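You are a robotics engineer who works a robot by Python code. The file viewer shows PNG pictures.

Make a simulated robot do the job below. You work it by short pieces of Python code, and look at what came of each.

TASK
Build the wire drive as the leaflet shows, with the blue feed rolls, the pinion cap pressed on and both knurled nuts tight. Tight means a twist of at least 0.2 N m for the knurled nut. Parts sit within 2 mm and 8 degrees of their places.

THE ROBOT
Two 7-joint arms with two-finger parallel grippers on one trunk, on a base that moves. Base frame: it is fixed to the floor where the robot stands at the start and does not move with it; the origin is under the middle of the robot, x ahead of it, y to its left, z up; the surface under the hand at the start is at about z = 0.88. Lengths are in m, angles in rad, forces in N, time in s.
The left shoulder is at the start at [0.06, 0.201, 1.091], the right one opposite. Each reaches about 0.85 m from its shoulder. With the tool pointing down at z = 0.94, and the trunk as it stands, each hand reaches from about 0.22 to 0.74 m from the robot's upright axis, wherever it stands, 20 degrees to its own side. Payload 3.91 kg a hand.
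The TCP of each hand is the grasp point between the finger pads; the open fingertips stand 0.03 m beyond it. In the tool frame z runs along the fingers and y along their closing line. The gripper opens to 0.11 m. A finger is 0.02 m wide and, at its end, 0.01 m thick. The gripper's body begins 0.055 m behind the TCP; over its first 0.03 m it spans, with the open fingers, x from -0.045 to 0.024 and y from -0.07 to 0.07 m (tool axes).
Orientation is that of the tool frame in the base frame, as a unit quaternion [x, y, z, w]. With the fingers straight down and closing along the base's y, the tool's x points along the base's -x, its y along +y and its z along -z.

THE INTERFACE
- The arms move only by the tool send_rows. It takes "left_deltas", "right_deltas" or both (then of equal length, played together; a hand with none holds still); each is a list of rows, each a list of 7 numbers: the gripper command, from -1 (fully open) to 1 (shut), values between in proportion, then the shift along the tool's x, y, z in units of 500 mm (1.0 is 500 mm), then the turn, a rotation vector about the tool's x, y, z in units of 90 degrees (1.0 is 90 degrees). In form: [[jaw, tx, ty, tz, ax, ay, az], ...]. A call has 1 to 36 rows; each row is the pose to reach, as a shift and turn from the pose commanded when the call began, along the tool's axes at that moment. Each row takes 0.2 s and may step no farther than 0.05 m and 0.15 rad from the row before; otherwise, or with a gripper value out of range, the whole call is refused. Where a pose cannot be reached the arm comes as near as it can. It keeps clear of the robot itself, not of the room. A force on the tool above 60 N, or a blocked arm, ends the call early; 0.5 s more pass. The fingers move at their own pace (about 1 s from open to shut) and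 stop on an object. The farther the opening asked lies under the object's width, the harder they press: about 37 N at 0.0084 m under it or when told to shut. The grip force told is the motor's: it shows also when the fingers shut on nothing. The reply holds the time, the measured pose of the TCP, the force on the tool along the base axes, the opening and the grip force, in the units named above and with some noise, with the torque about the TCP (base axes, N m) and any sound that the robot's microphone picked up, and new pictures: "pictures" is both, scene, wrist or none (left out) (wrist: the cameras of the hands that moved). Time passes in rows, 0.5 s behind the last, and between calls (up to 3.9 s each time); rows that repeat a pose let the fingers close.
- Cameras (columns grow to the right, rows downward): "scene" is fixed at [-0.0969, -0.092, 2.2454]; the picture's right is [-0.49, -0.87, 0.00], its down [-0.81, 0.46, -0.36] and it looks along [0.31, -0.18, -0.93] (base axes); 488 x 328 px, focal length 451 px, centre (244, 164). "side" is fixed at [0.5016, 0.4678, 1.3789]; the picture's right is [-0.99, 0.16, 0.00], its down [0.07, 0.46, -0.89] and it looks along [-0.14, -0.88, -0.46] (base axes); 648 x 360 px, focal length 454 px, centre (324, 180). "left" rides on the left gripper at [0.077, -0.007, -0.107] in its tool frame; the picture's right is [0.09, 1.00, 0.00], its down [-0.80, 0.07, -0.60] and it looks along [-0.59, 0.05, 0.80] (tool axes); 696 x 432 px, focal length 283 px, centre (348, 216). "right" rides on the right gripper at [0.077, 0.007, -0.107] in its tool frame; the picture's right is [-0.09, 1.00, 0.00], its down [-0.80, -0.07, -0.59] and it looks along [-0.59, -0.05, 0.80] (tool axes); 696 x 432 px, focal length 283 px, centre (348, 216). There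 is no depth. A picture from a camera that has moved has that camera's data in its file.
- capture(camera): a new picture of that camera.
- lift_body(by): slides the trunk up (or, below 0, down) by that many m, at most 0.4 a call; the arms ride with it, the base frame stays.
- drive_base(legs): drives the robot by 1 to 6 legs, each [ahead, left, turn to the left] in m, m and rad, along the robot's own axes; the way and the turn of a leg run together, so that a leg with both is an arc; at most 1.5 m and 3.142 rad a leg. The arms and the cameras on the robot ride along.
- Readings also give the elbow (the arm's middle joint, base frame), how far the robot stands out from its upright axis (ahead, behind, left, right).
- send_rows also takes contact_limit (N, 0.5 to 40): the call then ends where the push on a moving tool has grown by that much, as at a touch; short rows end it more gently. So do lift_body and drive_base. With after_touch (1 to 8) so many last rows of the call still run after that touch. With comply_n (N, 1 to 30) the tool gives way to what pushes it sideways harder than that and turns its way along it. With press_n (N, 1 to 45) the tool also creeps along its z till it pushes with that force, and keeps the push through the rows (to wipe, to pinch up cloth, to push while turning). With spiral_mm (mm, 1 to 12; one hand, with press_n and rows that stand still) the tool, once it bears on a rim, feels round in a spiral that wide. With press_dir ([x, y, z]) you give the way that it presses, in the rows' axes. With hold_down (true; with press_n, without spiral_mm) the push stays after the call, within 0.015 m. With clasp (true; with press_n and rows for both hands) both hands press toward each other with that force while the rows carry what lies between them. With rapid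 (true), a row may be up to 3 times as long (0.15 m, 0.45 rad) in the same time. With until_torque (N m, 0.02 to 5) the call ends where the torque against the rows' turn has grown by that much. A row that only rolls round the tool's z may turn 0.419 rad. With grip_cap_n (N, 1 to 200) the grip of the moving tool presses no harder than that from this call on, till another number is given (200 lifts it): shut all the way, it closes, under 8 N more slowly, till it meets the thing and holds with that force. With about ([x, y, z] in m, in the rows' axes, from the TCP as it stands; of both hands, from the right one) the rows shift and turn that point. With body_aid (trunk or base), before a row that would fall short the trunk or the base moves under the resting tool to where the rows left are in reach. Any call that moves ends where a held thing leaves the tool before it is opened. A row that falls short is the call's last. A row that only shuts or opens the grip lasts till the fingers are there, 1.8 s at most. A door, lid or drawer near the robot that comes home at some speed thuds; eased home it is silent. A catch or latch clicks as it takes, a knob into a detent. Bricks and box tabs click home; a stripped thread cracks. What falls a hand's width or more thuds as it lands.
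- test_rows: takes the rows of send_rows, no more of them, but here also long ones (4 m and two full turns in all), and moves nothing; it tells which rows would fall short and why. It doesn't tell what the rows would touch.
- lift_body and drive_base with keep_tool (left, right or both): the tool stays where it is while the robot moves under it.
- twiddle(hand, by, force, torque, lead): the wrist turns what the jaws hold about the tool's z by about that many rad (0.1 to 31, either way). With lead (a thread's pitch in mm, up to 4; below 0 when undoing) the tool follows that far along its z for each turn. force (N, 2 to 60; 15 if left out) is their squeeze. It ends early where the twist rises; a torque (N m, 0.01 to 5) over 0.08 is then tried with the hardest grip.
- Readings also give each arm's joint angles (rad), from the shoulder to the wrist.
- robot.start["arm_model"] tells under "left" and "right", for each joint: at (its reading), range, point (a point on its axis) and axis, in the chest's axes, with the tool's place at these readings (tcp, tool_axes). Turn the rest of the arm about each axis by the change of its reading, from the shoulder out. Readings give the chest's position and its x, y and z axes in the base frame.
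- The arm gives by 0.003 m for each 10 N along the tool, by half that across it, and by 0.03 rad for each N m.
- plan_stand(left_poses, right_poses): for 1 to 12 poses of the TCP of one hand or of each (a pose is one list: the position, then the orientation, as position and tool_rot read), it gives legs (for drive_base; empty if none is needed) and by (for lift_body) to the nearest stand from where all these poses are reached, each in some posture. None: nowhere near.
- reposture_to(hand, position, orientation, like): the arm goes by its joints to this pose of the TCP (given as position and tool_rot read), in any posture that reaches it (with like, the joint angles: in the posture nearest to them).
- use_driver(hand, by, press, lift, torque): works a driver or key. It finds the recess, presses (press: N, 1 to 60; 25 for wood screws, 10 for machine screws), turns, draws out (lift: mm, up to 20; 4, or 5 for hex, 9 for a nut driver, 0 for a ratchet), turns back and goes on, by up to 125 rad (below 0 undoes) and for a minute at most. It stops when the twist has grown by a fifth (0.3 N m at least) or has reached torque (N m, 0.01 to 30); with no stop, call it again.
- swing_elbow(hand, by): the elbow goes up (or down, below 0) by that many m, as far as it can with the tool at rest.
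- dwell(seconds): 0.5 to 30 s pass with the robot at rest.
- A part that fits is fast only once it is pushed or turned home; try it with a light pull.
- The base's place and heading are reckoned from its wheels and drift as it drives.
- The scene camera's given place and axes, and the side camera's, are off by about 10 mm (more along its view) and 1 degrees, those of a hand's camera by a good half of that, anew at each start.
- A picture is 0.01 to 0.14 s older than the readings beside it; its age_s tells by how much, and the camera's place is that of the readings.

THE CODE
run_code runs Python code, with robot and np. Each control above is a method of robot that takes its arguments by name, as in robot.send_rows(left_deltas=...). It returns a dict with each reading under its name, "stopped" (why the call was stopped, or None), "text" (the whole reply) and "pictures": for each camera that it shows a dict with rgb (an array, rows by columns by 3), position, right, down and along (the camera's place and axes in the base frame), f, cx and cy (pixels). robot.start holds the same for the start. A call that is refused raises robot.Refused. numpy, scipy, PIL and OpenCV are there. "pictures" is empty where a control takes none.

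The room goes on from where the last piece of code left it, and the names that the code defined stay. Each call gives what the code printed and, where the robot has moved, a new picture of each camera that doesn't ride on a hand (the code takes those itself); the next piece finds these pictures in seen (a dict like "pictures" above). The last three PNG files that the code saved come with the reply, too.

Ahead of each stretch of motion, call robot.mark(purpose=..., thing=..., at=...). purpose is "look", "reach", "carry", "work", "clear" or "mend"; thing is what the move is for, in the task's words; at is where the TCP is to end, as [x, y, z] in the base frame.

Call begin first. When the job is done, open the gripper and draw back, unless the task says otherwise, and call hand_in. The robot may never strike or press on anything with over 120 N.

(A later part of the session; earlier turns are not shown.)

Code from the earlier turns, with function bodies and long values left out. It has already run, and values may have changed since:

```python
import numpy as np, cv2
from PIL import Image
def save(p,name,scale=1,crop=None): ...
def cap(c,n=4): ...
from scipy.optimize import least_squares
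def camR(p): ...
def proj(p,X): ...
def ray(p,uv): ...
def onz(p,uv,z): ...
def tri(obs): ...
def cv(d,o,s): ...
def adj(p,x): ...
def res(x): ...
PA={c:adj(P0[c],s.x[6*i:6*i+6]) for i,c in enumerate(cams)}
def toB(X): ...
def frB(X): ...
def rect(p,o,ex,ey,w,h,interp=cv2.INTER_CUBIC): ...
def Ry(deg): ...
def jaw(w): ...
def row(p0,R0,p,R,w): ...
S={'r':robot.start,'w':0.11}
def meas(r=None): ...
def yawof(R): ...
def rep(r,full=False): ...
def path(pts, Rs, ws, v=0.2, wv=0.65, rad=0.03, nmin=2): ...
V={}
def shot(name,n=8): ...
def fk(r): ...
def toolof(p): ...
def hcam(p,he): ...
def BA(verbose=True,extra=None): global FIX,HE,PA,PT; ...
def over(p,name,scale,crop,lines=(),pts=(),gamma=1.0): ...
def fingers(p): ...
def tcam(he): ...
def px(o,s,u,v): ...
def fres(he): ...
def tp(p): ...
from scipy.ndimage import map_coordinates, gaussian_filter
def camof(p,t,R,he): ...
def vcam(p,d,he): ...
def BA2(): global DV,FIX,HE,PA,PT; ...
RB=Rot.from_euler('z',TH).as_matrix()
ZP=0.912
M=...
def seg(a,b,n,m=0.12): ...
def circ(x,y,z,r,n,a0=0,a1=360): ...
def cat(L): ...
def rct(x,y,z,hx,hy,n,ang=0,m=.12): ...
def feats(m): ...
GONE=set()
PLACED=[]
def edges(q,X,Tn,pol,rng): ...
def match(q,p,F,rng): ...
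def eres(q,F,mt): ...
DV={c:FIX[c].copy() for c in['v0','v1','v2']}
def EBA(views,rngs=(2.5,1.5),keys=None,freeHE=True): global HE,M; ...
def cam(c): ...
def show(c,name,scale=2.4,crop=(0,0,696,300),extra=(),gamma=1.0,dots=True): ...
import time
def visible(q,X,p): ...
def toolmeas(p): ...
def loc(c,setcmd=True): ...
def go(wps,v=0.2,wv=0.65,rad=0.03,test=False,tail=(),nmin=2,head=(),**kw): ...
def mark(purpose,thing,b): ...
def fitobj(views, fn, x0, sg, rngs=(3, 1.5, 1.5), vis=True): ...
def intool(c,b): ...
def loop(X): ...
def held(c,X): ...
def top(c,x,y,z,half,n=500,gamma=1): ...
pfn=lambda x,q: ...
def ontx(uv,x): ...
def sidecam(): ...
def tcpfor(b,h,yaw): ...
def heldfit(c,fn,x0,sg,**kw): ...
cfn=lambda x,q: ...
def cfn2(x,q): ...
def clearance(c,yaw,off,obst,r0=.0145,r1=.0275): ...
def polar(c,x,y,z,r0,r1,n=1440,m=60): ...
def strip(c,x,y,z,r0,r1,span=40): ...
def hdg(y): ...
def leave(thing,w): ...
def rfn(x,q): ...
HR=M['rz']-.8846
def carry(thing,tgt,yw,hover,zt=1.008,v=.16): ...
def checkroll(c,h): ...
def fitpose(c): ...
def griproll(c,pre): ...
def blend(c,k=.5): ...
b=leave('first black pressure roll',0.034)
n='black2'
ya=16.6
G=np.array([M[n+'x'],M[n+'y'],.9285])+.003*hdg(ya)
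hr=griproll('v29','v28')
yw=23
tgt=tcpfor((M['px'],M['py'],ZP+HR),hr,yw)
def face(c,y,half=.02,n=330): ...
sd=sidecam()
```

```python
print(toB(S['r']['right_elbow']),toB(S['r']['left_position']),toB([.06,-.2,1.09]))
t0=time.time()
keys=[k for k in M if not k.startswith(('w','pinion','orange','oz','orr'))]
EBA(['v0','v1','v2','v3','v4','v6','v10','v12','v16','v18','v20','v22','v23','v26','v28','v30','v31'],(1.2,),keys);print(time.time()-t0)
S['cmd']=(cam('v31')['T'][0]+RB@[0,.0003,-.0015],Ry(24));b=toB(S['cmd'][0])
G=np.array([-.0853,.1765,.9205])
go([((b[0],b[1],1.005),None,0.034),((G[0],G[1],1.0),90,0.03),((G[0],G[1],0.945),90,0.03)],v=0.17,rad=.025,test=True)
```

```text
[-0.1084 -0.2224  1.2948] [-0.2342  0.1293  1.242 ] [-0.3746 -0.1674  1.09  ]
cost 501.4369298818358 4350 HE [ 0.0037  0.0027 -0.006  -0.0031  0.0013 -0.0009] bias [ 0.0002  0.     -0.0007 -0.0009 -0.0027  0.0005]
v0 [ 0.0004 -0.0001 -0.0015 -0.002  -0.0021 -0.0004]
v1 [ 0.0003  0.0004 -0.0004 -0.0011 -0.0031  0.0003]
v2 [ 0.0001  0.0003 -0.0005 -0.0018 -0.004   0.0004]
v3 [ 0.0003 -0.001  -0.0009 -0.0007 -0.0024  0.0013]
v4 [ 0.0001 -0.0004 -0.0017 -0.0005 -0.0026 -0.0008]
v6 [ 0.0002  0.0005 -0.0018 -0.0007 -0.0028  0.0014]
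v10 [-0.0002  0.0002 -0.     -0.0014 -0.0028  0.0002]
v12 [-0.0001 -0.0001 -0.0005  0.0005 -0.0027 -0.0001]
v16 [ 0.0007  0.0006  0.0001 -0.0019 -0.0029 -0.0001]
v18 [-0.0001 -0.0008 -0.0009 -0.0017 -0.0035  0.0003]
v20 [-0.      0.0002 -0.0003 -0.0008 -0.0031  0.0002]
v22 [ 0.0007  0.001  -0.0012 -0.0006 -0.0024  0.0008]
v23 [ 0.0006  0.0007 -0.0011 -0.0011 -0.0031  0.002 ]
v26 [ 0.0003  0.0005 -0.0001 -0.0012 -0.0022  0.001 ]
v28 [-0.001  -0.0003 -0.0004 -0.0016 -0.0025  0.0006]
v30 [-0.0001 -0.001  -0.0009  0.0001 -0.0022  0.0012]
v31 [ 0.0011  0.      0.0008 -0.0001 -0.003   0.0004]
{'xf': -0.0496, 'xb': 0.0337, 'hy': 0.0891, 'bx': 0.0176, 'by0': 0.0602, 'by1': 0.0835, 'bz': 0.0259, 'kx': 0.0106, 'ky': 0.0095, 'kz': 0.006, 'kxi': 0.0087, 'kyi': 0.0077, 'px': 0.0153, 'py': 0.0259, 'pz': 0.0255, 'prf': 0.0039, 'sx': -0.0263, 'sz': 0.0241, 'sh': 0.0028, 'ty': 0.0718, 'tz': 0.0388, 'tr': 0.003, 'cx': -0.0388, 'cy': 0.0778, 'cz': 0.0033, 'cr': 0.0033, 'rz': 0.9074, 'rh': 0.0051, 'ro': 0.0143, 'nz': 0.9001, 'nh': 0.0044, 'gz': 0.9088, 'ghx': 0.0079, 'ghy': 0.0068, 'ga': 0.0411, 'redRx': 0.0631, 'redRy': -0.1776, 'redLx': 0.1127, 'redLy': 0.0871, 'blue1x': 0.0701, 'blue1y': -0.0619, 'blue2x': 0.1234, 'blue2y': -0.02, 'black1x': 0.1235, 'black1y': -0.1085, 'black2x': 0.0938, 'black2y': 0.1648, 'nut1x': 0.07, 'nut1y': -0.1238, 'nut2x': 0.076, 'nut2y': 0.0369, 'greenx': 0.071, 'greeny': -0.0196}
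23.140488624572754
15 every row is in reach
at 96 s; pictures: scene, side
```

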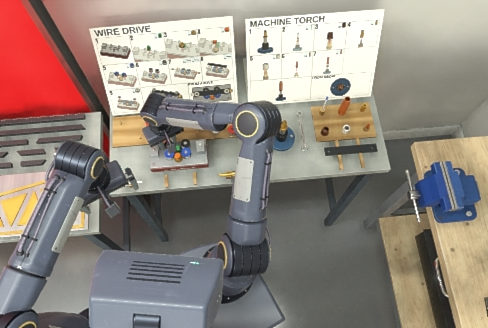

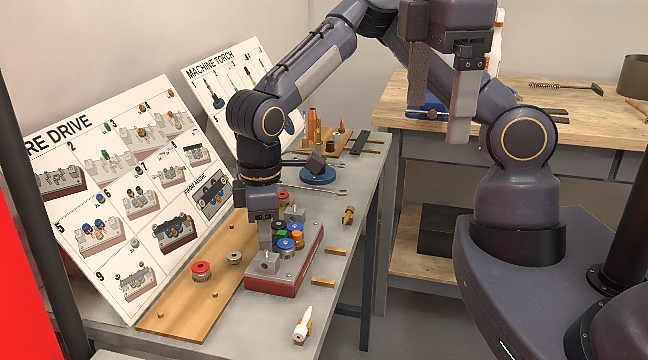

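```python
BIAS=np.array([.0002,0,-.0007,-.0009,-.0027,.0005])
def fitpose(c):
    p=V[c];F=feats(M);d0=BIAS
    p['sm']=np.stack([gaussian_filter(p['rgb'][...,k],0.5) for k in range(3)],-1).astype(np.float32)
    q=vcam(p,d0,HE);F2={}
    for k,(X,Tn,pol) in F.items():
        if k.split('_')[0] in p.get('gone',()): continue
        v=visible(q,X,p)&(((frB(X)-q['position'])@q['along'])>0.02)
        if pol==2: v&=((toB(q['position'])-X)*np.cross([0,0,1],Tn)).sum(1)>0
        if v.any(): F2[k]=(X[v],Tn[v],pol)
    if sum(len(v[0]) for v in F2.values())<15:
        DV[c]=d0.copy();t,R=cam(c)['T'];print(c,'no landmarks; read pose',toB(t),yawof(R).round(2));return t,R
    def m2(q,rng):
        out={}
        for k,(X,Tn,pol) in F2.items():
            uv,n,ok=edges(q,X,Tn,pol,rng)
            if ok.any(): out[k]=(np.where(ok)[0],uv[ok],n[ok])
        return out
    best=None;rs=np.random.RandomState(0)
    for it in range(12):
        d=(d0 if it<6 else best[1]).copy()
        if it: d[:3]+=rs.randn(3)*(.001 if it<6 else .0005)
        for rng in((3,2,1.2) if it<6 else (1.5,1.2)):
            mt=m2(vcam(p,d,HE),rng)
            s=least_squares(lambda x:np.r_[(x-d0)/np.r_[[.001]*3,[.0008]*3],eres(vcam(p,x,HE),F2,mt)],d,x_scale=.001,max_nfev=12);d=s.x
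        sc=np.exp(-s.fun[6:]**2/.8).sum()-.5*(s.fun[:6]**2).sum()
        if best is None or sc>best[0]: best=(sc,d,s)
    _,d,s=best
    DV[c]=d;t,R=cam(c)['T'];sd=np.sqrt(np.diag(np.linalg.inv(s.jac.T@s.jac)))
    print(c,'seen pose',toB(t),yawof(R).round(2),'sd mm',(sd[:3]*1e3).round(2),'n',len(s.fun)-6,'inl',(abs(s.fun[6:])<.7).mean().round(2),'vs cmd mm',None if p.get('cmd') is None else ((t-p['cmd'][0])@RB*1e3).round(2))
    return t,R
b=leave('second black pressure roll',0.034);PLACED.append((M['px'],M['py'],.0168,0,ZP+.024))
mark('reach','white inlet guide',G)
r=go([((b[0],b[1],1.01),None,0.034),((G[0],G[1],1.0),90,0.03),((G[0],G[1],0.945),90,0.03)],v=0.17,rad=.025)
print(toB(r['right_elbow']))
loc('v32')
show('v32','a.png',2.4)
```

```text
t=96.7 B= [0.0184 0.0291 0.9556] rpy [ 0.12  0.34 24.06] F [0.5 0.2 0.4] T [ 0.025 -0.033 -0.02 ] w 0.0345 g 0.1 stop None
    right joints allow a turn about the tool's z of: [3.316, -3.84]
t=100.1 B= [-0.0863  0.1755  0.9451] rpy [ 0.48  0.1  89.93] F [ 0.2 -0.   0.8] T [ 0.003 -0.031  0.01 ] w 0.0313 g 0.1 stop None
    right joints allow a turn about the tool's z of: [3.491, -3.142]
[-0.0831 -0.1175  1.2558]
Traceback (most recent call last):
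  File "code14", line 32, in loc
    T=fitpose(c)
  File "code51", line 26, in fitpose
    s=least_squares(lambda x:np.r_[(x-d0)/np.r_[[.001]*3,[.0008]*3],eres(vcam(p,x,HE),F2,mt)],d,x_scale=.001,max_nfev=12);d=s.x
  File "code51", line 26, in <lambda>
    s=least_squares(lambda x:np.r_[(x-d0)/np.r_[[.001]*3,[.0008]*3],eres(vcam(p,x,HE),F2,mt)],d,x_scale=.001,max_nfev=12);d=s.x
                                                                    ~~~~^^^^^^^^^^^^^^^^^^^^
  File "code13", line 73, in eres
    X=np.vstack([F[k][0][i] for k,(i,_,_) in mt.items()]);uv=np.vstack([v[1] for v in mt.values()]);n=np.vstack([v[2] for v in mt.values()])
ValueError: need at least one array to concatenate
at 100 s; pictures: scene, side
```

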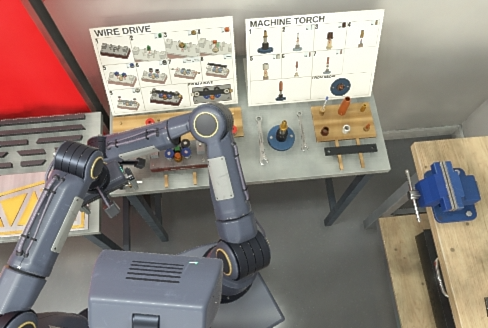

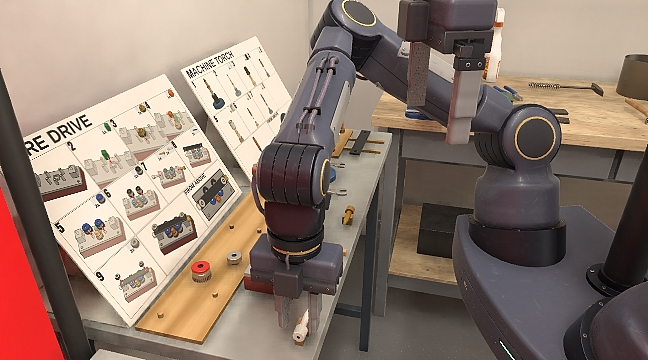

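```python
_eres=eres
def eres(q,F,mt): return _eres(q,F,mt) if mt else np.zeros(0)
DV['v32']=BIAS.copy()
show('v32','a.png',2.4)
Image.fromarray(np.hstack([top(c,-.085,.15,.895,.04,800,1.5) for c in['v32','v0']])).save('b.png')
```

```text
at 100 s; pictures: a.png, b.png
```

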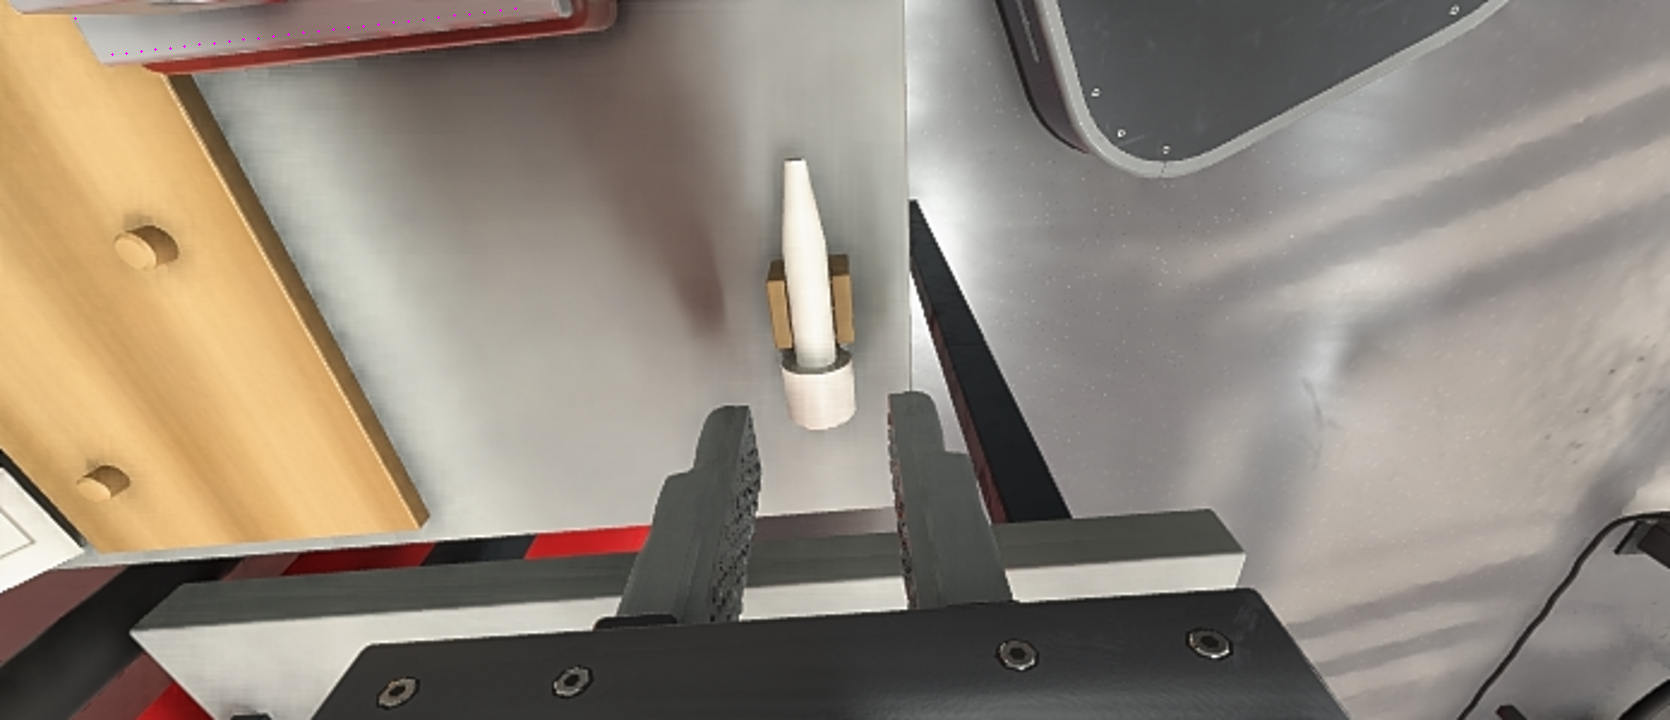

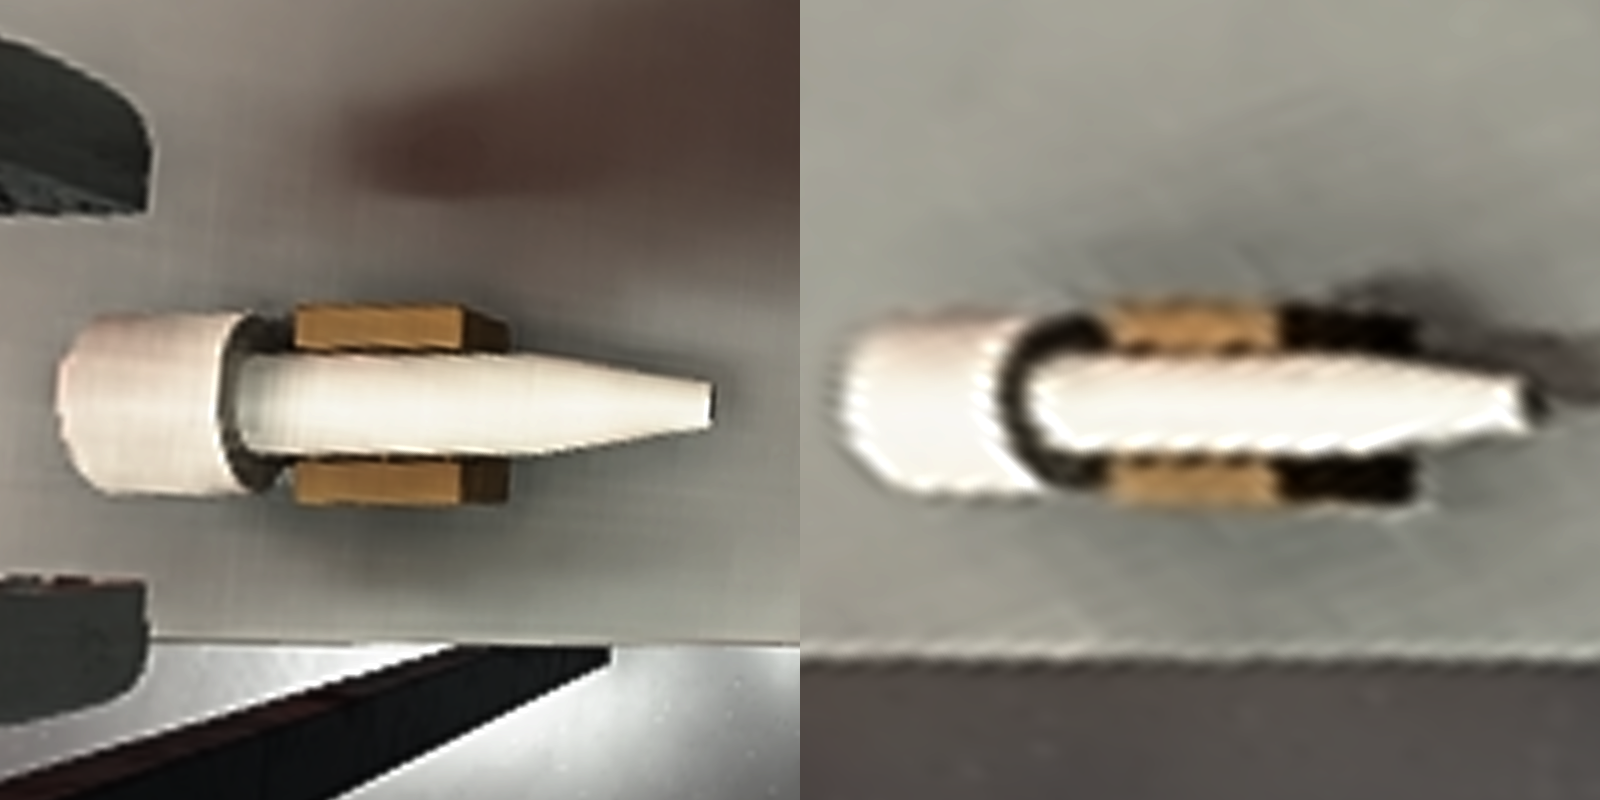

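```python
GD=dict(rh=.009,lh=.016,rs=.0052,ls=.028,lt=.046,rt=.0024)
def guide_edges(x,q,sg,GD=GD,head=True):
    # x: shoulder centre xyz, yaw, pitch ; sg=-1 tip towards -y
    a=np.array([-np.sin(x[3])*sg,np.cos(x[3])*sg,x[4]]);a/=np.linalg.norm(a);c=np.array(x[:3]);cp_=toB(q['position'])
    v=cp_-c;v-=a*(v@a);D=np.linalg.norm(v);v/=D;n=np.cross(a,v);L=[]
    sil=lambda s,r_,k:c+a*s+r_*(k*n*np.sqrt(1-(r_/D)**2)+v*r_/D)
    for k in(1,-1):
        L.append(seg(sil(0,GD['rs'],k),sil(GD['ls'],GD['rs'],k),12)+(0,));L.append(seg(sil(GD['ls'],GD['rs'],k),sil(GD['lt'],GD['rt'],k),10)+(0,))
        if head: L.append(seg(sil(-GD['lh'],GD['rh'],k),sil(0,GD['rh'],k),6)+(0,))
    th=np.radians(np.linspace(-55,55,10))[:,None]
    for s,r_ in[(0,GD['rh']),(-GD['lh'],GD['rh']),(GD['lt'],GD['rt'])]: L.append((c+a*s+r_*(v*np.cos(th)+n*np.sin(th)),-v*np.sin(th)+n*np.cos(th),0))
    return L
DV['v32']=BIAS+[0,-.0012,0,0,0,0]
def gfn(sg,head=True): return lambda x,q:guide_edges(x,q,sg,dict(zip(GD,x[5:])) if len(x)>5 else GD,head)
gw=fitobj(['v0','v32'],gfn(-1),np.r_[-.0855,.164,.895,0,0,list(GD.values())],np.r_[[.002]*3,.03,.003,[.001]*6],rngs=(2,1.2,1.2),vis=False)
GD.update(zip(GD,gw[5:]))
S['cmd']=cam('v32')['T'];blend('v32',.7)
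G=np.array([gw[0],gw[1]+.0125,gw[2]+.0255])
r=go([(G,90,0.03)],v=0.05,tail=(0,0,0,0))
S['held']=(.062,.01,.015,.036)
p=shot('v33');p['gone']=set(GONE);p['placed']=list(PLACED);p['held']=S['held'];p['cmd']=S['cmd'];DV['v33']=BIAS.copy()
g3=heldfit('v33',gfn(-1,False),gw[:5],[.002,.002,.0003,.03,.003]);hw=intool('v33',g3[:3]);print(hw,toB(cam('v33')['T'][0]),yawof(cam('v33')['T'][1]))
show('v33','a.png',4,(100,0,500,240),[f[0] for f in gfn(-1)(g3,cam('v33'))])
```

```text
fit [-0.0854  0.1639  0.8932  0.      0.0001  0.0088  0.0151  0.005   0.0283  0.0461  0.002 ] n 171 inl 0.91
t=102.9 B= [-0.0869  0.1773  0.9205] rpy [ 0.29 -0.19 90.44] F [1.5 0.5 0. ] T [-0.004  0.009 -0.01 ] w 0.0165 g 37.4 stop None
    right joints allow a turn about the tool's z of: [3.491, -3.142]
fit [-0.0856  0.1639  0.8931 -0.0029  0.001 ] n 74 inl 0.84
[ 0.0133 -0.0001  0.0256] [-0.0858  0.1771  0.9188] [ 0.1097 -0.1983 90.4155]
at 103 s; pictures: scene, side, a.png
```

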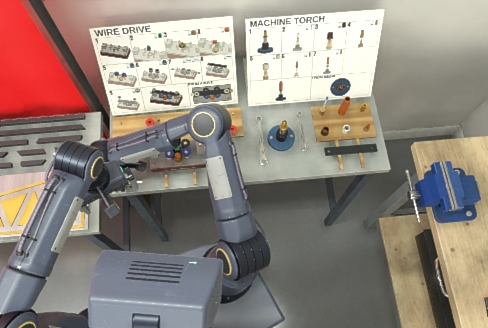

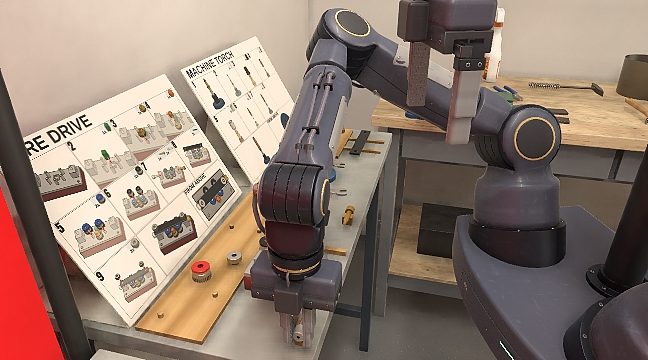

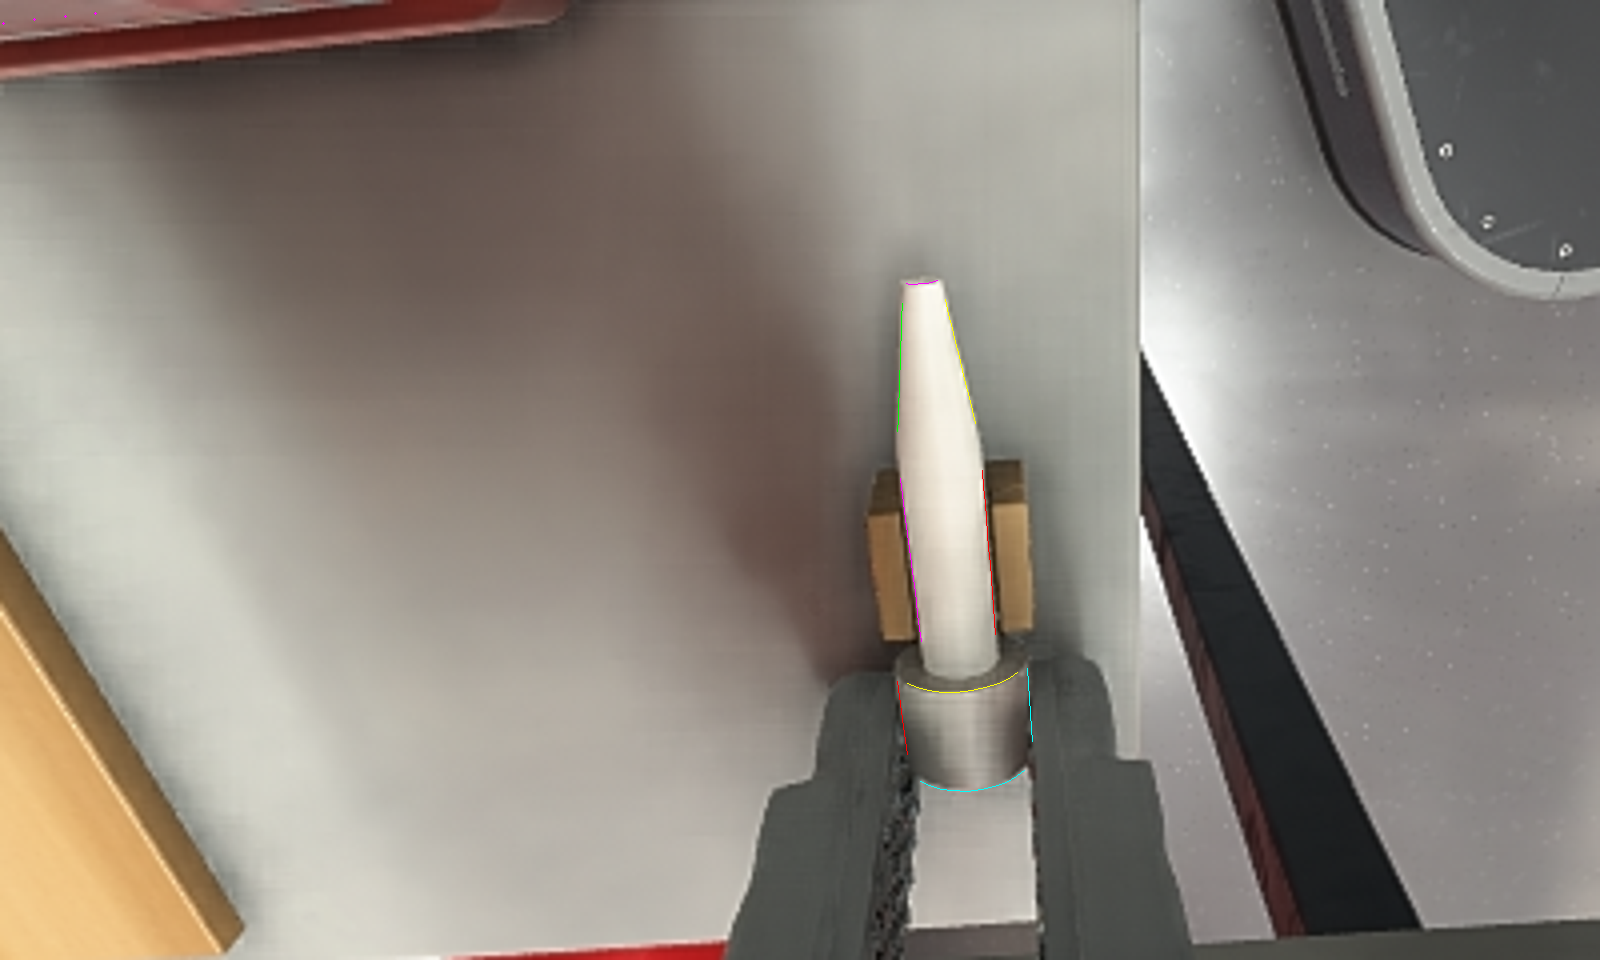

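```python
ZB=ZP+.015
tgt=tcpfor((0,M['by1'],ZB),hw,90);print(tgt)
b=toB(S['cmd'][0]);mark('carry','white inlet guide',tgt)
r=go([((b[0],b[1],0.955),None,None),((tgt[0],tgt[1]+.066,tgt[2]+.001),90,None),(tgt+[0,.051,0],90,None)],v=0.1,rad=.018)
loc('v34')
c0=held('v34',hw);g3=heldfit('v34',gfn(-1,False),np.r_[c0,0,0],[.002,.002,.0003,.03,.003]);print(intool('v34',g3[:3]),np.degrees(g3[3]))
show('v34','a.png',4,(130,0,530,240),[f[0] for f in gfn(-1)(g3,cam('v34'))])
sd=sidecam();save(sd,'b.png',8,(190,220,330,340))
```

```text
[-0.0001  0.0968  0.9526]
t=105.2 B= [-0.0011  0.1488  0.9513] rpy [-0.06 -0.1  90.44] F [-0.1  0.3  0.1] T [0.005 0.013 0.01 ] w 0.0165 g 36.7 stop None
    right joints allow a turn about the tool's z of: [3.84, -2.793]
v34 seen pose [0.0004 0.1486 0.9523] [-0.29 -0.1  90.42] sd mm [0.06 0.04 0.13] n 100 inl 0.71 vs cmd mm [ 0.54  0.82 -0.28]
fit [ 0.0009  0.1355  0.9266 -0.0043  0.0009] n 72 inl 0.76
[ 0.0132 -0.0002  0.0257] -0.24713541358449173
at 105 s; pictures: scene, side, a.png, b.png
```

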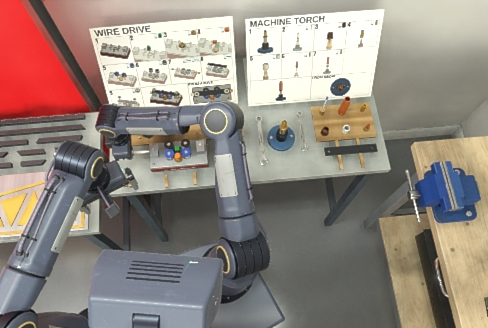

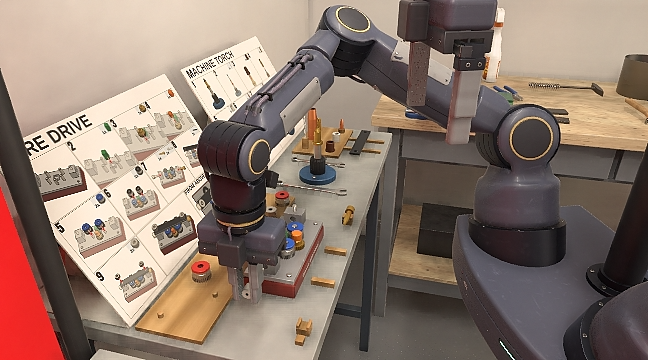

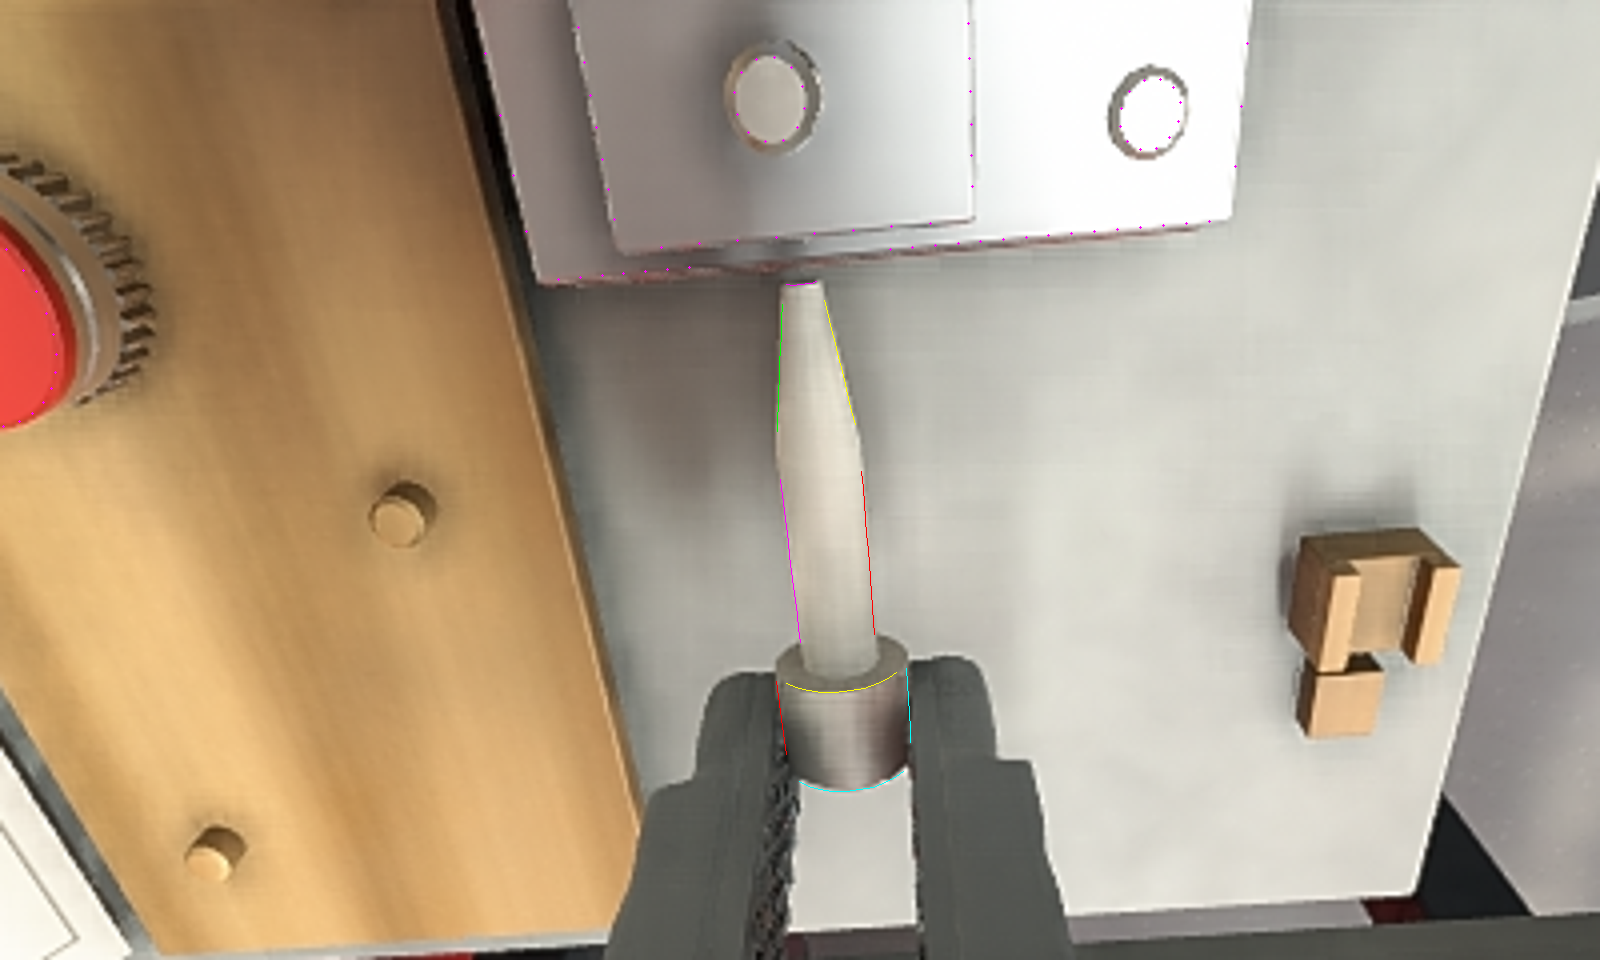

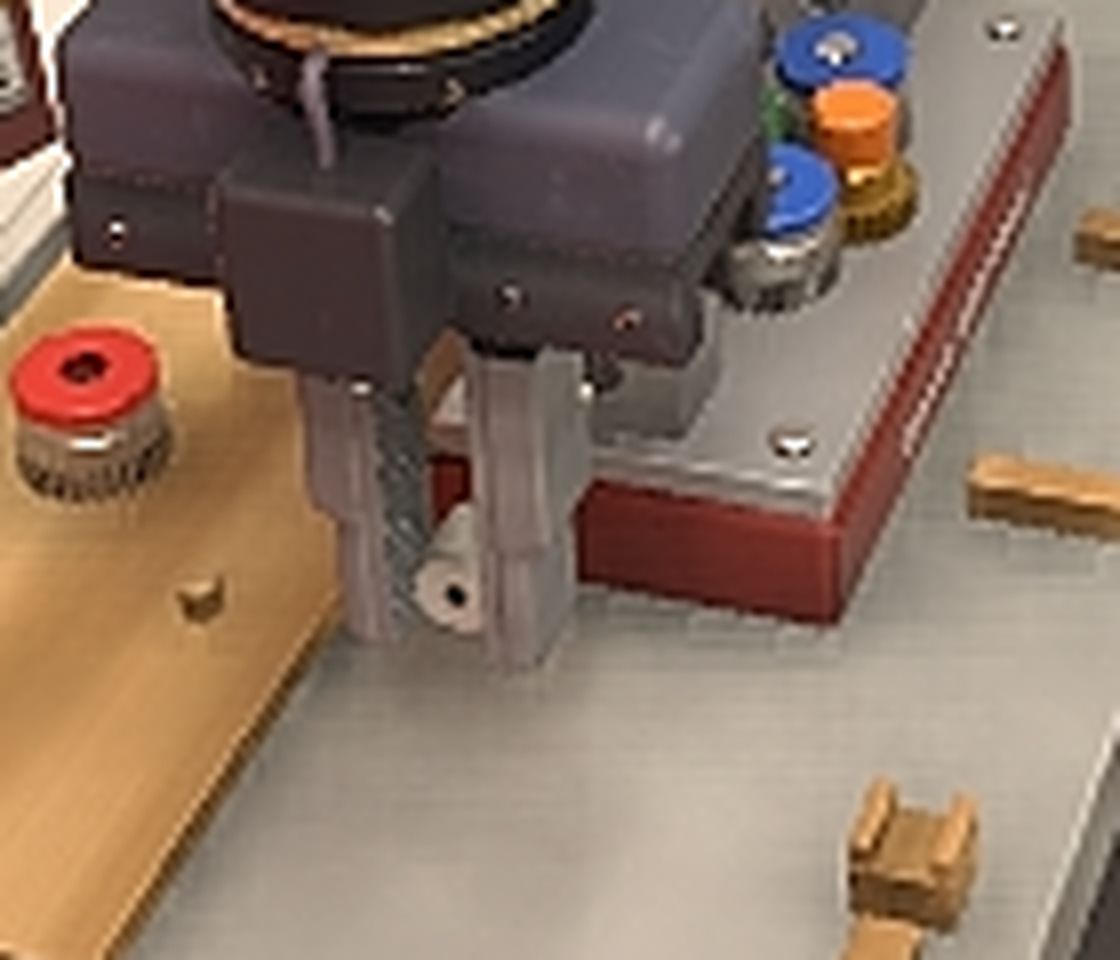

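```python
yw=90.5;hw=intool('v34',g3[:3]);tgt=tcpfor((0,M['by1'],ZB),hw,yw)
r=go([(tgt+[0,.04,0],yw,None),(tgt+[0,-.002,0],yw,None)],v=0.018,rad=.003,contact_limit=8)
loc('v35',False)
print('shoulder',held('v35',hw))
show('v35','a.png',4,(130,0,530,240))
```

```text
t=109.1 B= [-0.0011  0.0984  0.9528] rpy [ 0.29 -0.6  90.44] F [ 2.   6.3 -2.3] T [ 0.11  -0.028  0.02 ] w 0.0165 g 36.5 stop None
    right joints allow a turn about the tool's z of: [4.189, -2.793]
v35 seen pose [-0.0006  0.0969  0.9532] [ 0.17 -0.58 90.45] sd mm [0.05 0.05 0.1 ] n 142 inl 0.8 vs cmd mm [-0.22  2.21  0.48]
shoulder [-0.0003  0.0839  0.9274]
at 109 s; pictures: scene, side, a.png
```

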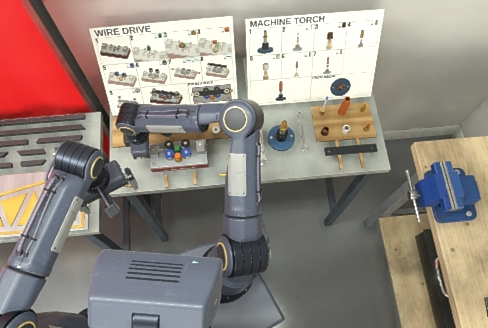

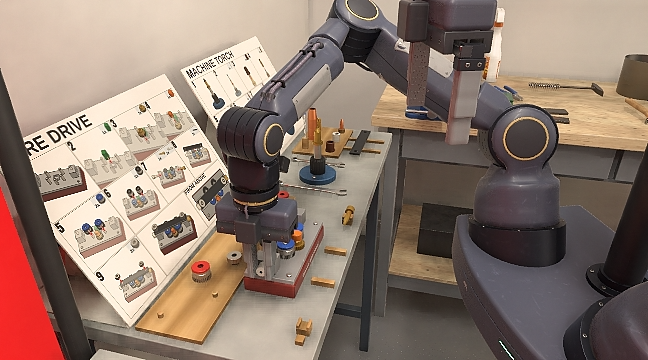

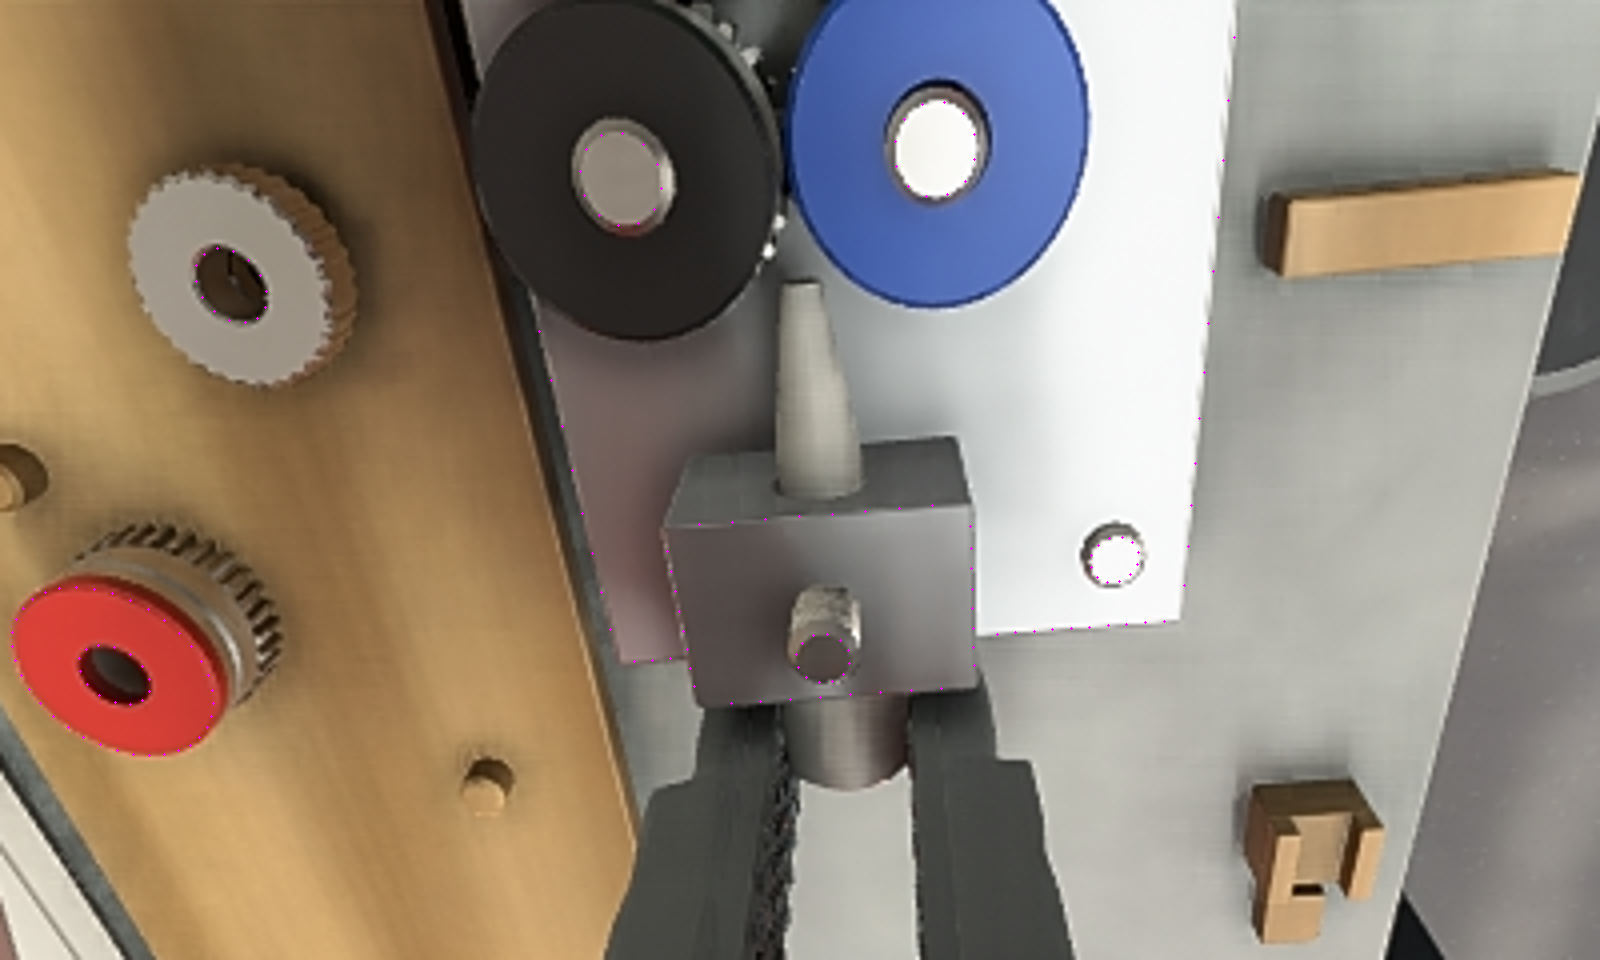

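```python
b=toB(S['cmd'][0])+[0,.0015,0];mark('clear','white inlet guide',b)
r=go([(b,None,None)],v=.02,tail=(.027,.027));S['held']=None
PLACED.append((0,.07,(.006,.033),ZB-.006,ZB+.006));PLACED.append((0,.092,(.01,.009),ZB-.01,ZB+.01))
G=np.array([-.0854,-.1764,.9187]);mark('reach','brass outlet guide',G)
r=go([((b[0],b[1]+.003,1.005),None,0.027),((G[0],G[1],1.0),90,0.03),((G[0],G[1],0.943),90,0.03)],v=0.19,rad=.025)
loc('v36',False)
gb_=fitobj(['v0','v36'],gfn(1),np.r_[-.0854,-.164,.8932,0,0,list(GD.values())],np.r_[[.002]*3,.03,.003,[.001]*6],rngs=(2,1.2,1.2),vis=False)
show('v36','a.png',2.4,extra=[f[0] for f in gfn(1)(gb_,cam('v36'))])
```

```text
t=110.6 B= [-0.0014  0.0961  0.9531] rpy [ 0.41  0.   90.44] F [ 0.4 -0.2  0.2] T [-0.017  0.014 -0.02 ] w 0.0274 g 0.1 stop None
    right joints allow a turn about the tool's z of: [4.189, -2.793]
t=113.7 B= [-0.0881 -0.1769  0.9434] rpy [ 0.29 -0.19 89.93] F [-1.3 -0.3  0.1] T [-0.027 -0.012 -0.02 ] w 0.0303 g 0.1 stop None
    right joints allow a turn about the tool's z of: [4.014, -2.443]
v36 seen pose [-0.0865 -0.1766  0.943 ] [ 0.09 -0.21 89.96] sd mm [0.46 0.29 0.42] n 47 inl 0.87 vs cmd mm [-1.07 -0.15  0.03]
fit [-0.0857 -0.1634  0.8932  0.0006 -0.001   0.0089  0.0148  0.0048  0.0284  0.046   0.002 ] n 164 inl 0.71
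at 114 s; pictures: scene, side, a.png
```

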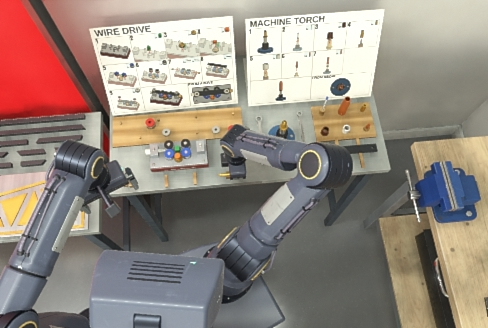

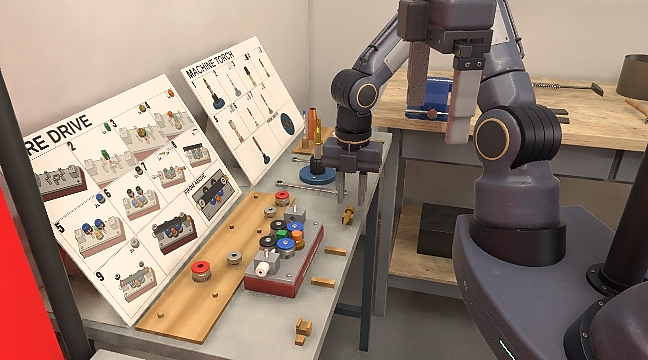

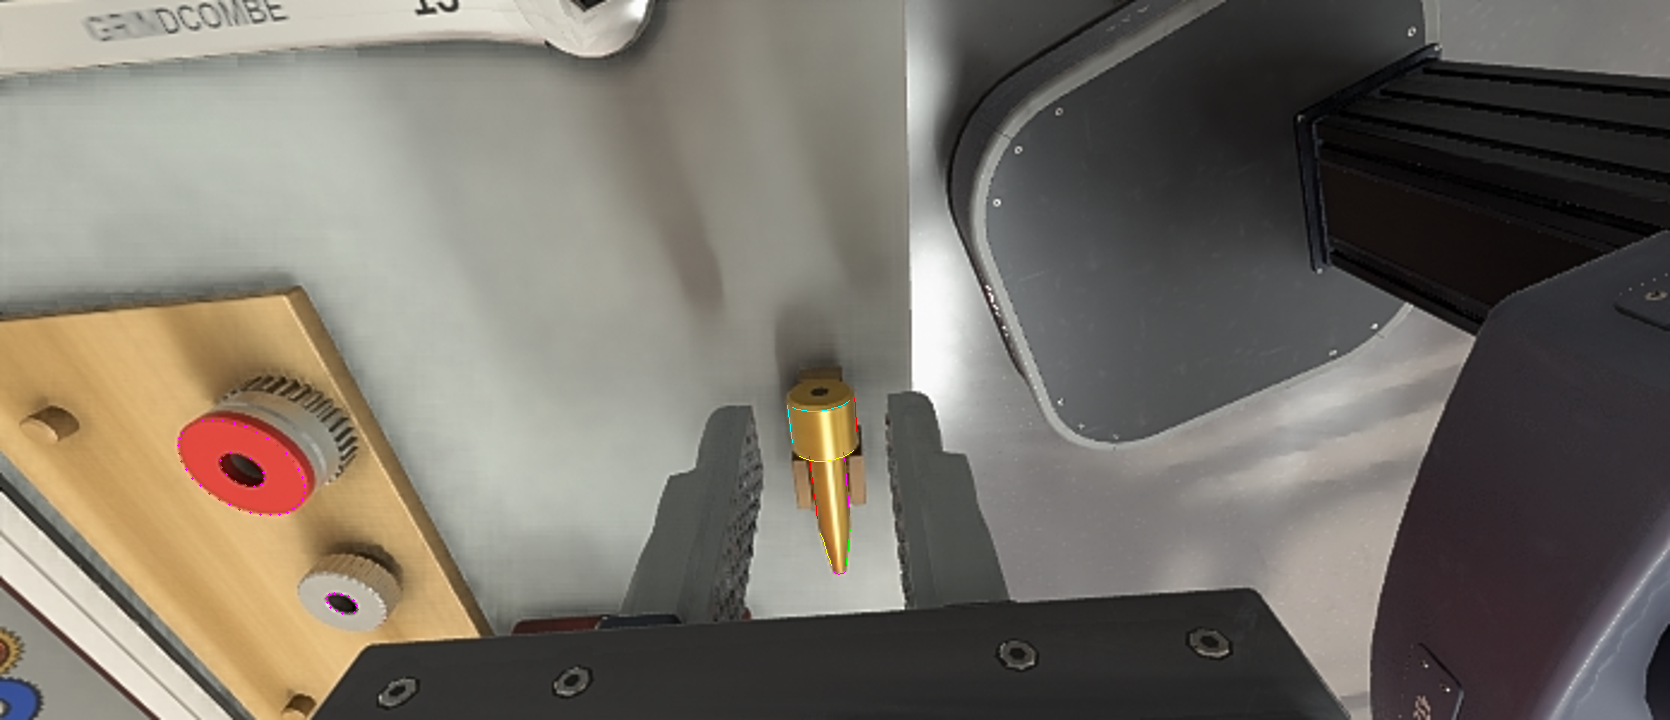

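```python
blend('v36',.7)
G=np.array([gb_[0],gb_[1]-.0128,gb_[2]+.0255])
r=go([(G,90,0.03)],v=0.05,tail=(0,0,0,0))
S['held']=(.062,.01,.015,.036)
loc('v37',False)
gf=lambda x,q:guide_edges(x,q,1,GD,False)[:-1]
g3=heldfit('v37',gf,gb_[:5],[.002,.002,.0003,.03,.003]);hb=intool('v37',g3[:3]);print(hb,np.degrees(g3[3]))
assert abs(r['right_width']-.0165)<.001 and abs(hb[0]+.013)<.002
tgt=tcpfor((0,-M['by1'],ZB),hb,90);print(tgt)
blend('v37');b=toB(S['cmd'][0]);mark('carry','brass outlet guide',tgt)
r=go([((b[0],b[1],0.955),None,None),((tgt[0],tgt[1]-.066,tgt[2]+.001),90,None),(tgt+[0,-.051,0],90,None)],v=0.1,rad=.018)
loc('v38')
c0=held('v38',hb);g3=heldfit('v38',gf,np.r_[c0,0,0],[.002,.002,.0003,.03,.003]);print(intool('v38',g3[:3]),np.degrees(g3[3]))
show('v38','a.png',3.5,(0,40,470,290),[f[0] for f in gfn(1)(g3,cam('v38'))])
```

```text
t=116.3 B= [-0.0853 -0.1764  0.918 ] rpy [ 0.35  0.32 89.93] F [-0.9  0.1  0.3] T [ 0.013 -0.005 -0.01 ] w 0.0167 g 36.4 stop None
    right joints allow a turn about the tool's z of: [4.014, -2.443]
v37 seen pose [-0.0858 -0.1767  0.9177] [ 0.2   0.27 89.98] sd mm [0.64 0.34 0.48] n 33 inl 0.91 vs cmd mm [-0.05 -0.53 -0.91]
fit [-0.0858 -0.1631  0.8931  0.0112 -0.0016] n 54 inl 0.7
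[-0.0137 -0.      0.0246] 0.643689126458332
[-0.     -0.0972  0.9516]
t=118.8 B= [-0.0005 -0.1481  0.9523] rpy [ 0.07 -0.32 89.93] F [ 0.4  0.5 -0.7] T [-0.004  0.009  0.02 ] w 0.0167 g 36.8 stop None
    right joints allow a turn about the tool's z of: [5.061, -2.443]
v38 seen pose [-0.0002 -0.1471  0.9509] [-0.09 -0.28 89.97] sd mm [0.21 0.19 0.39] n 48 inl 0.79 vs cmd mm [-0.18  1.09 -0.68]
fit [-0.0001 -0.1333  0.9264  0.0102 -0.0003] n 53 inl 0.89
[-0.0137 -0.0001  0.0246] 0.5849332275635273
at 119 s; pictures: scene, side, a.png
```

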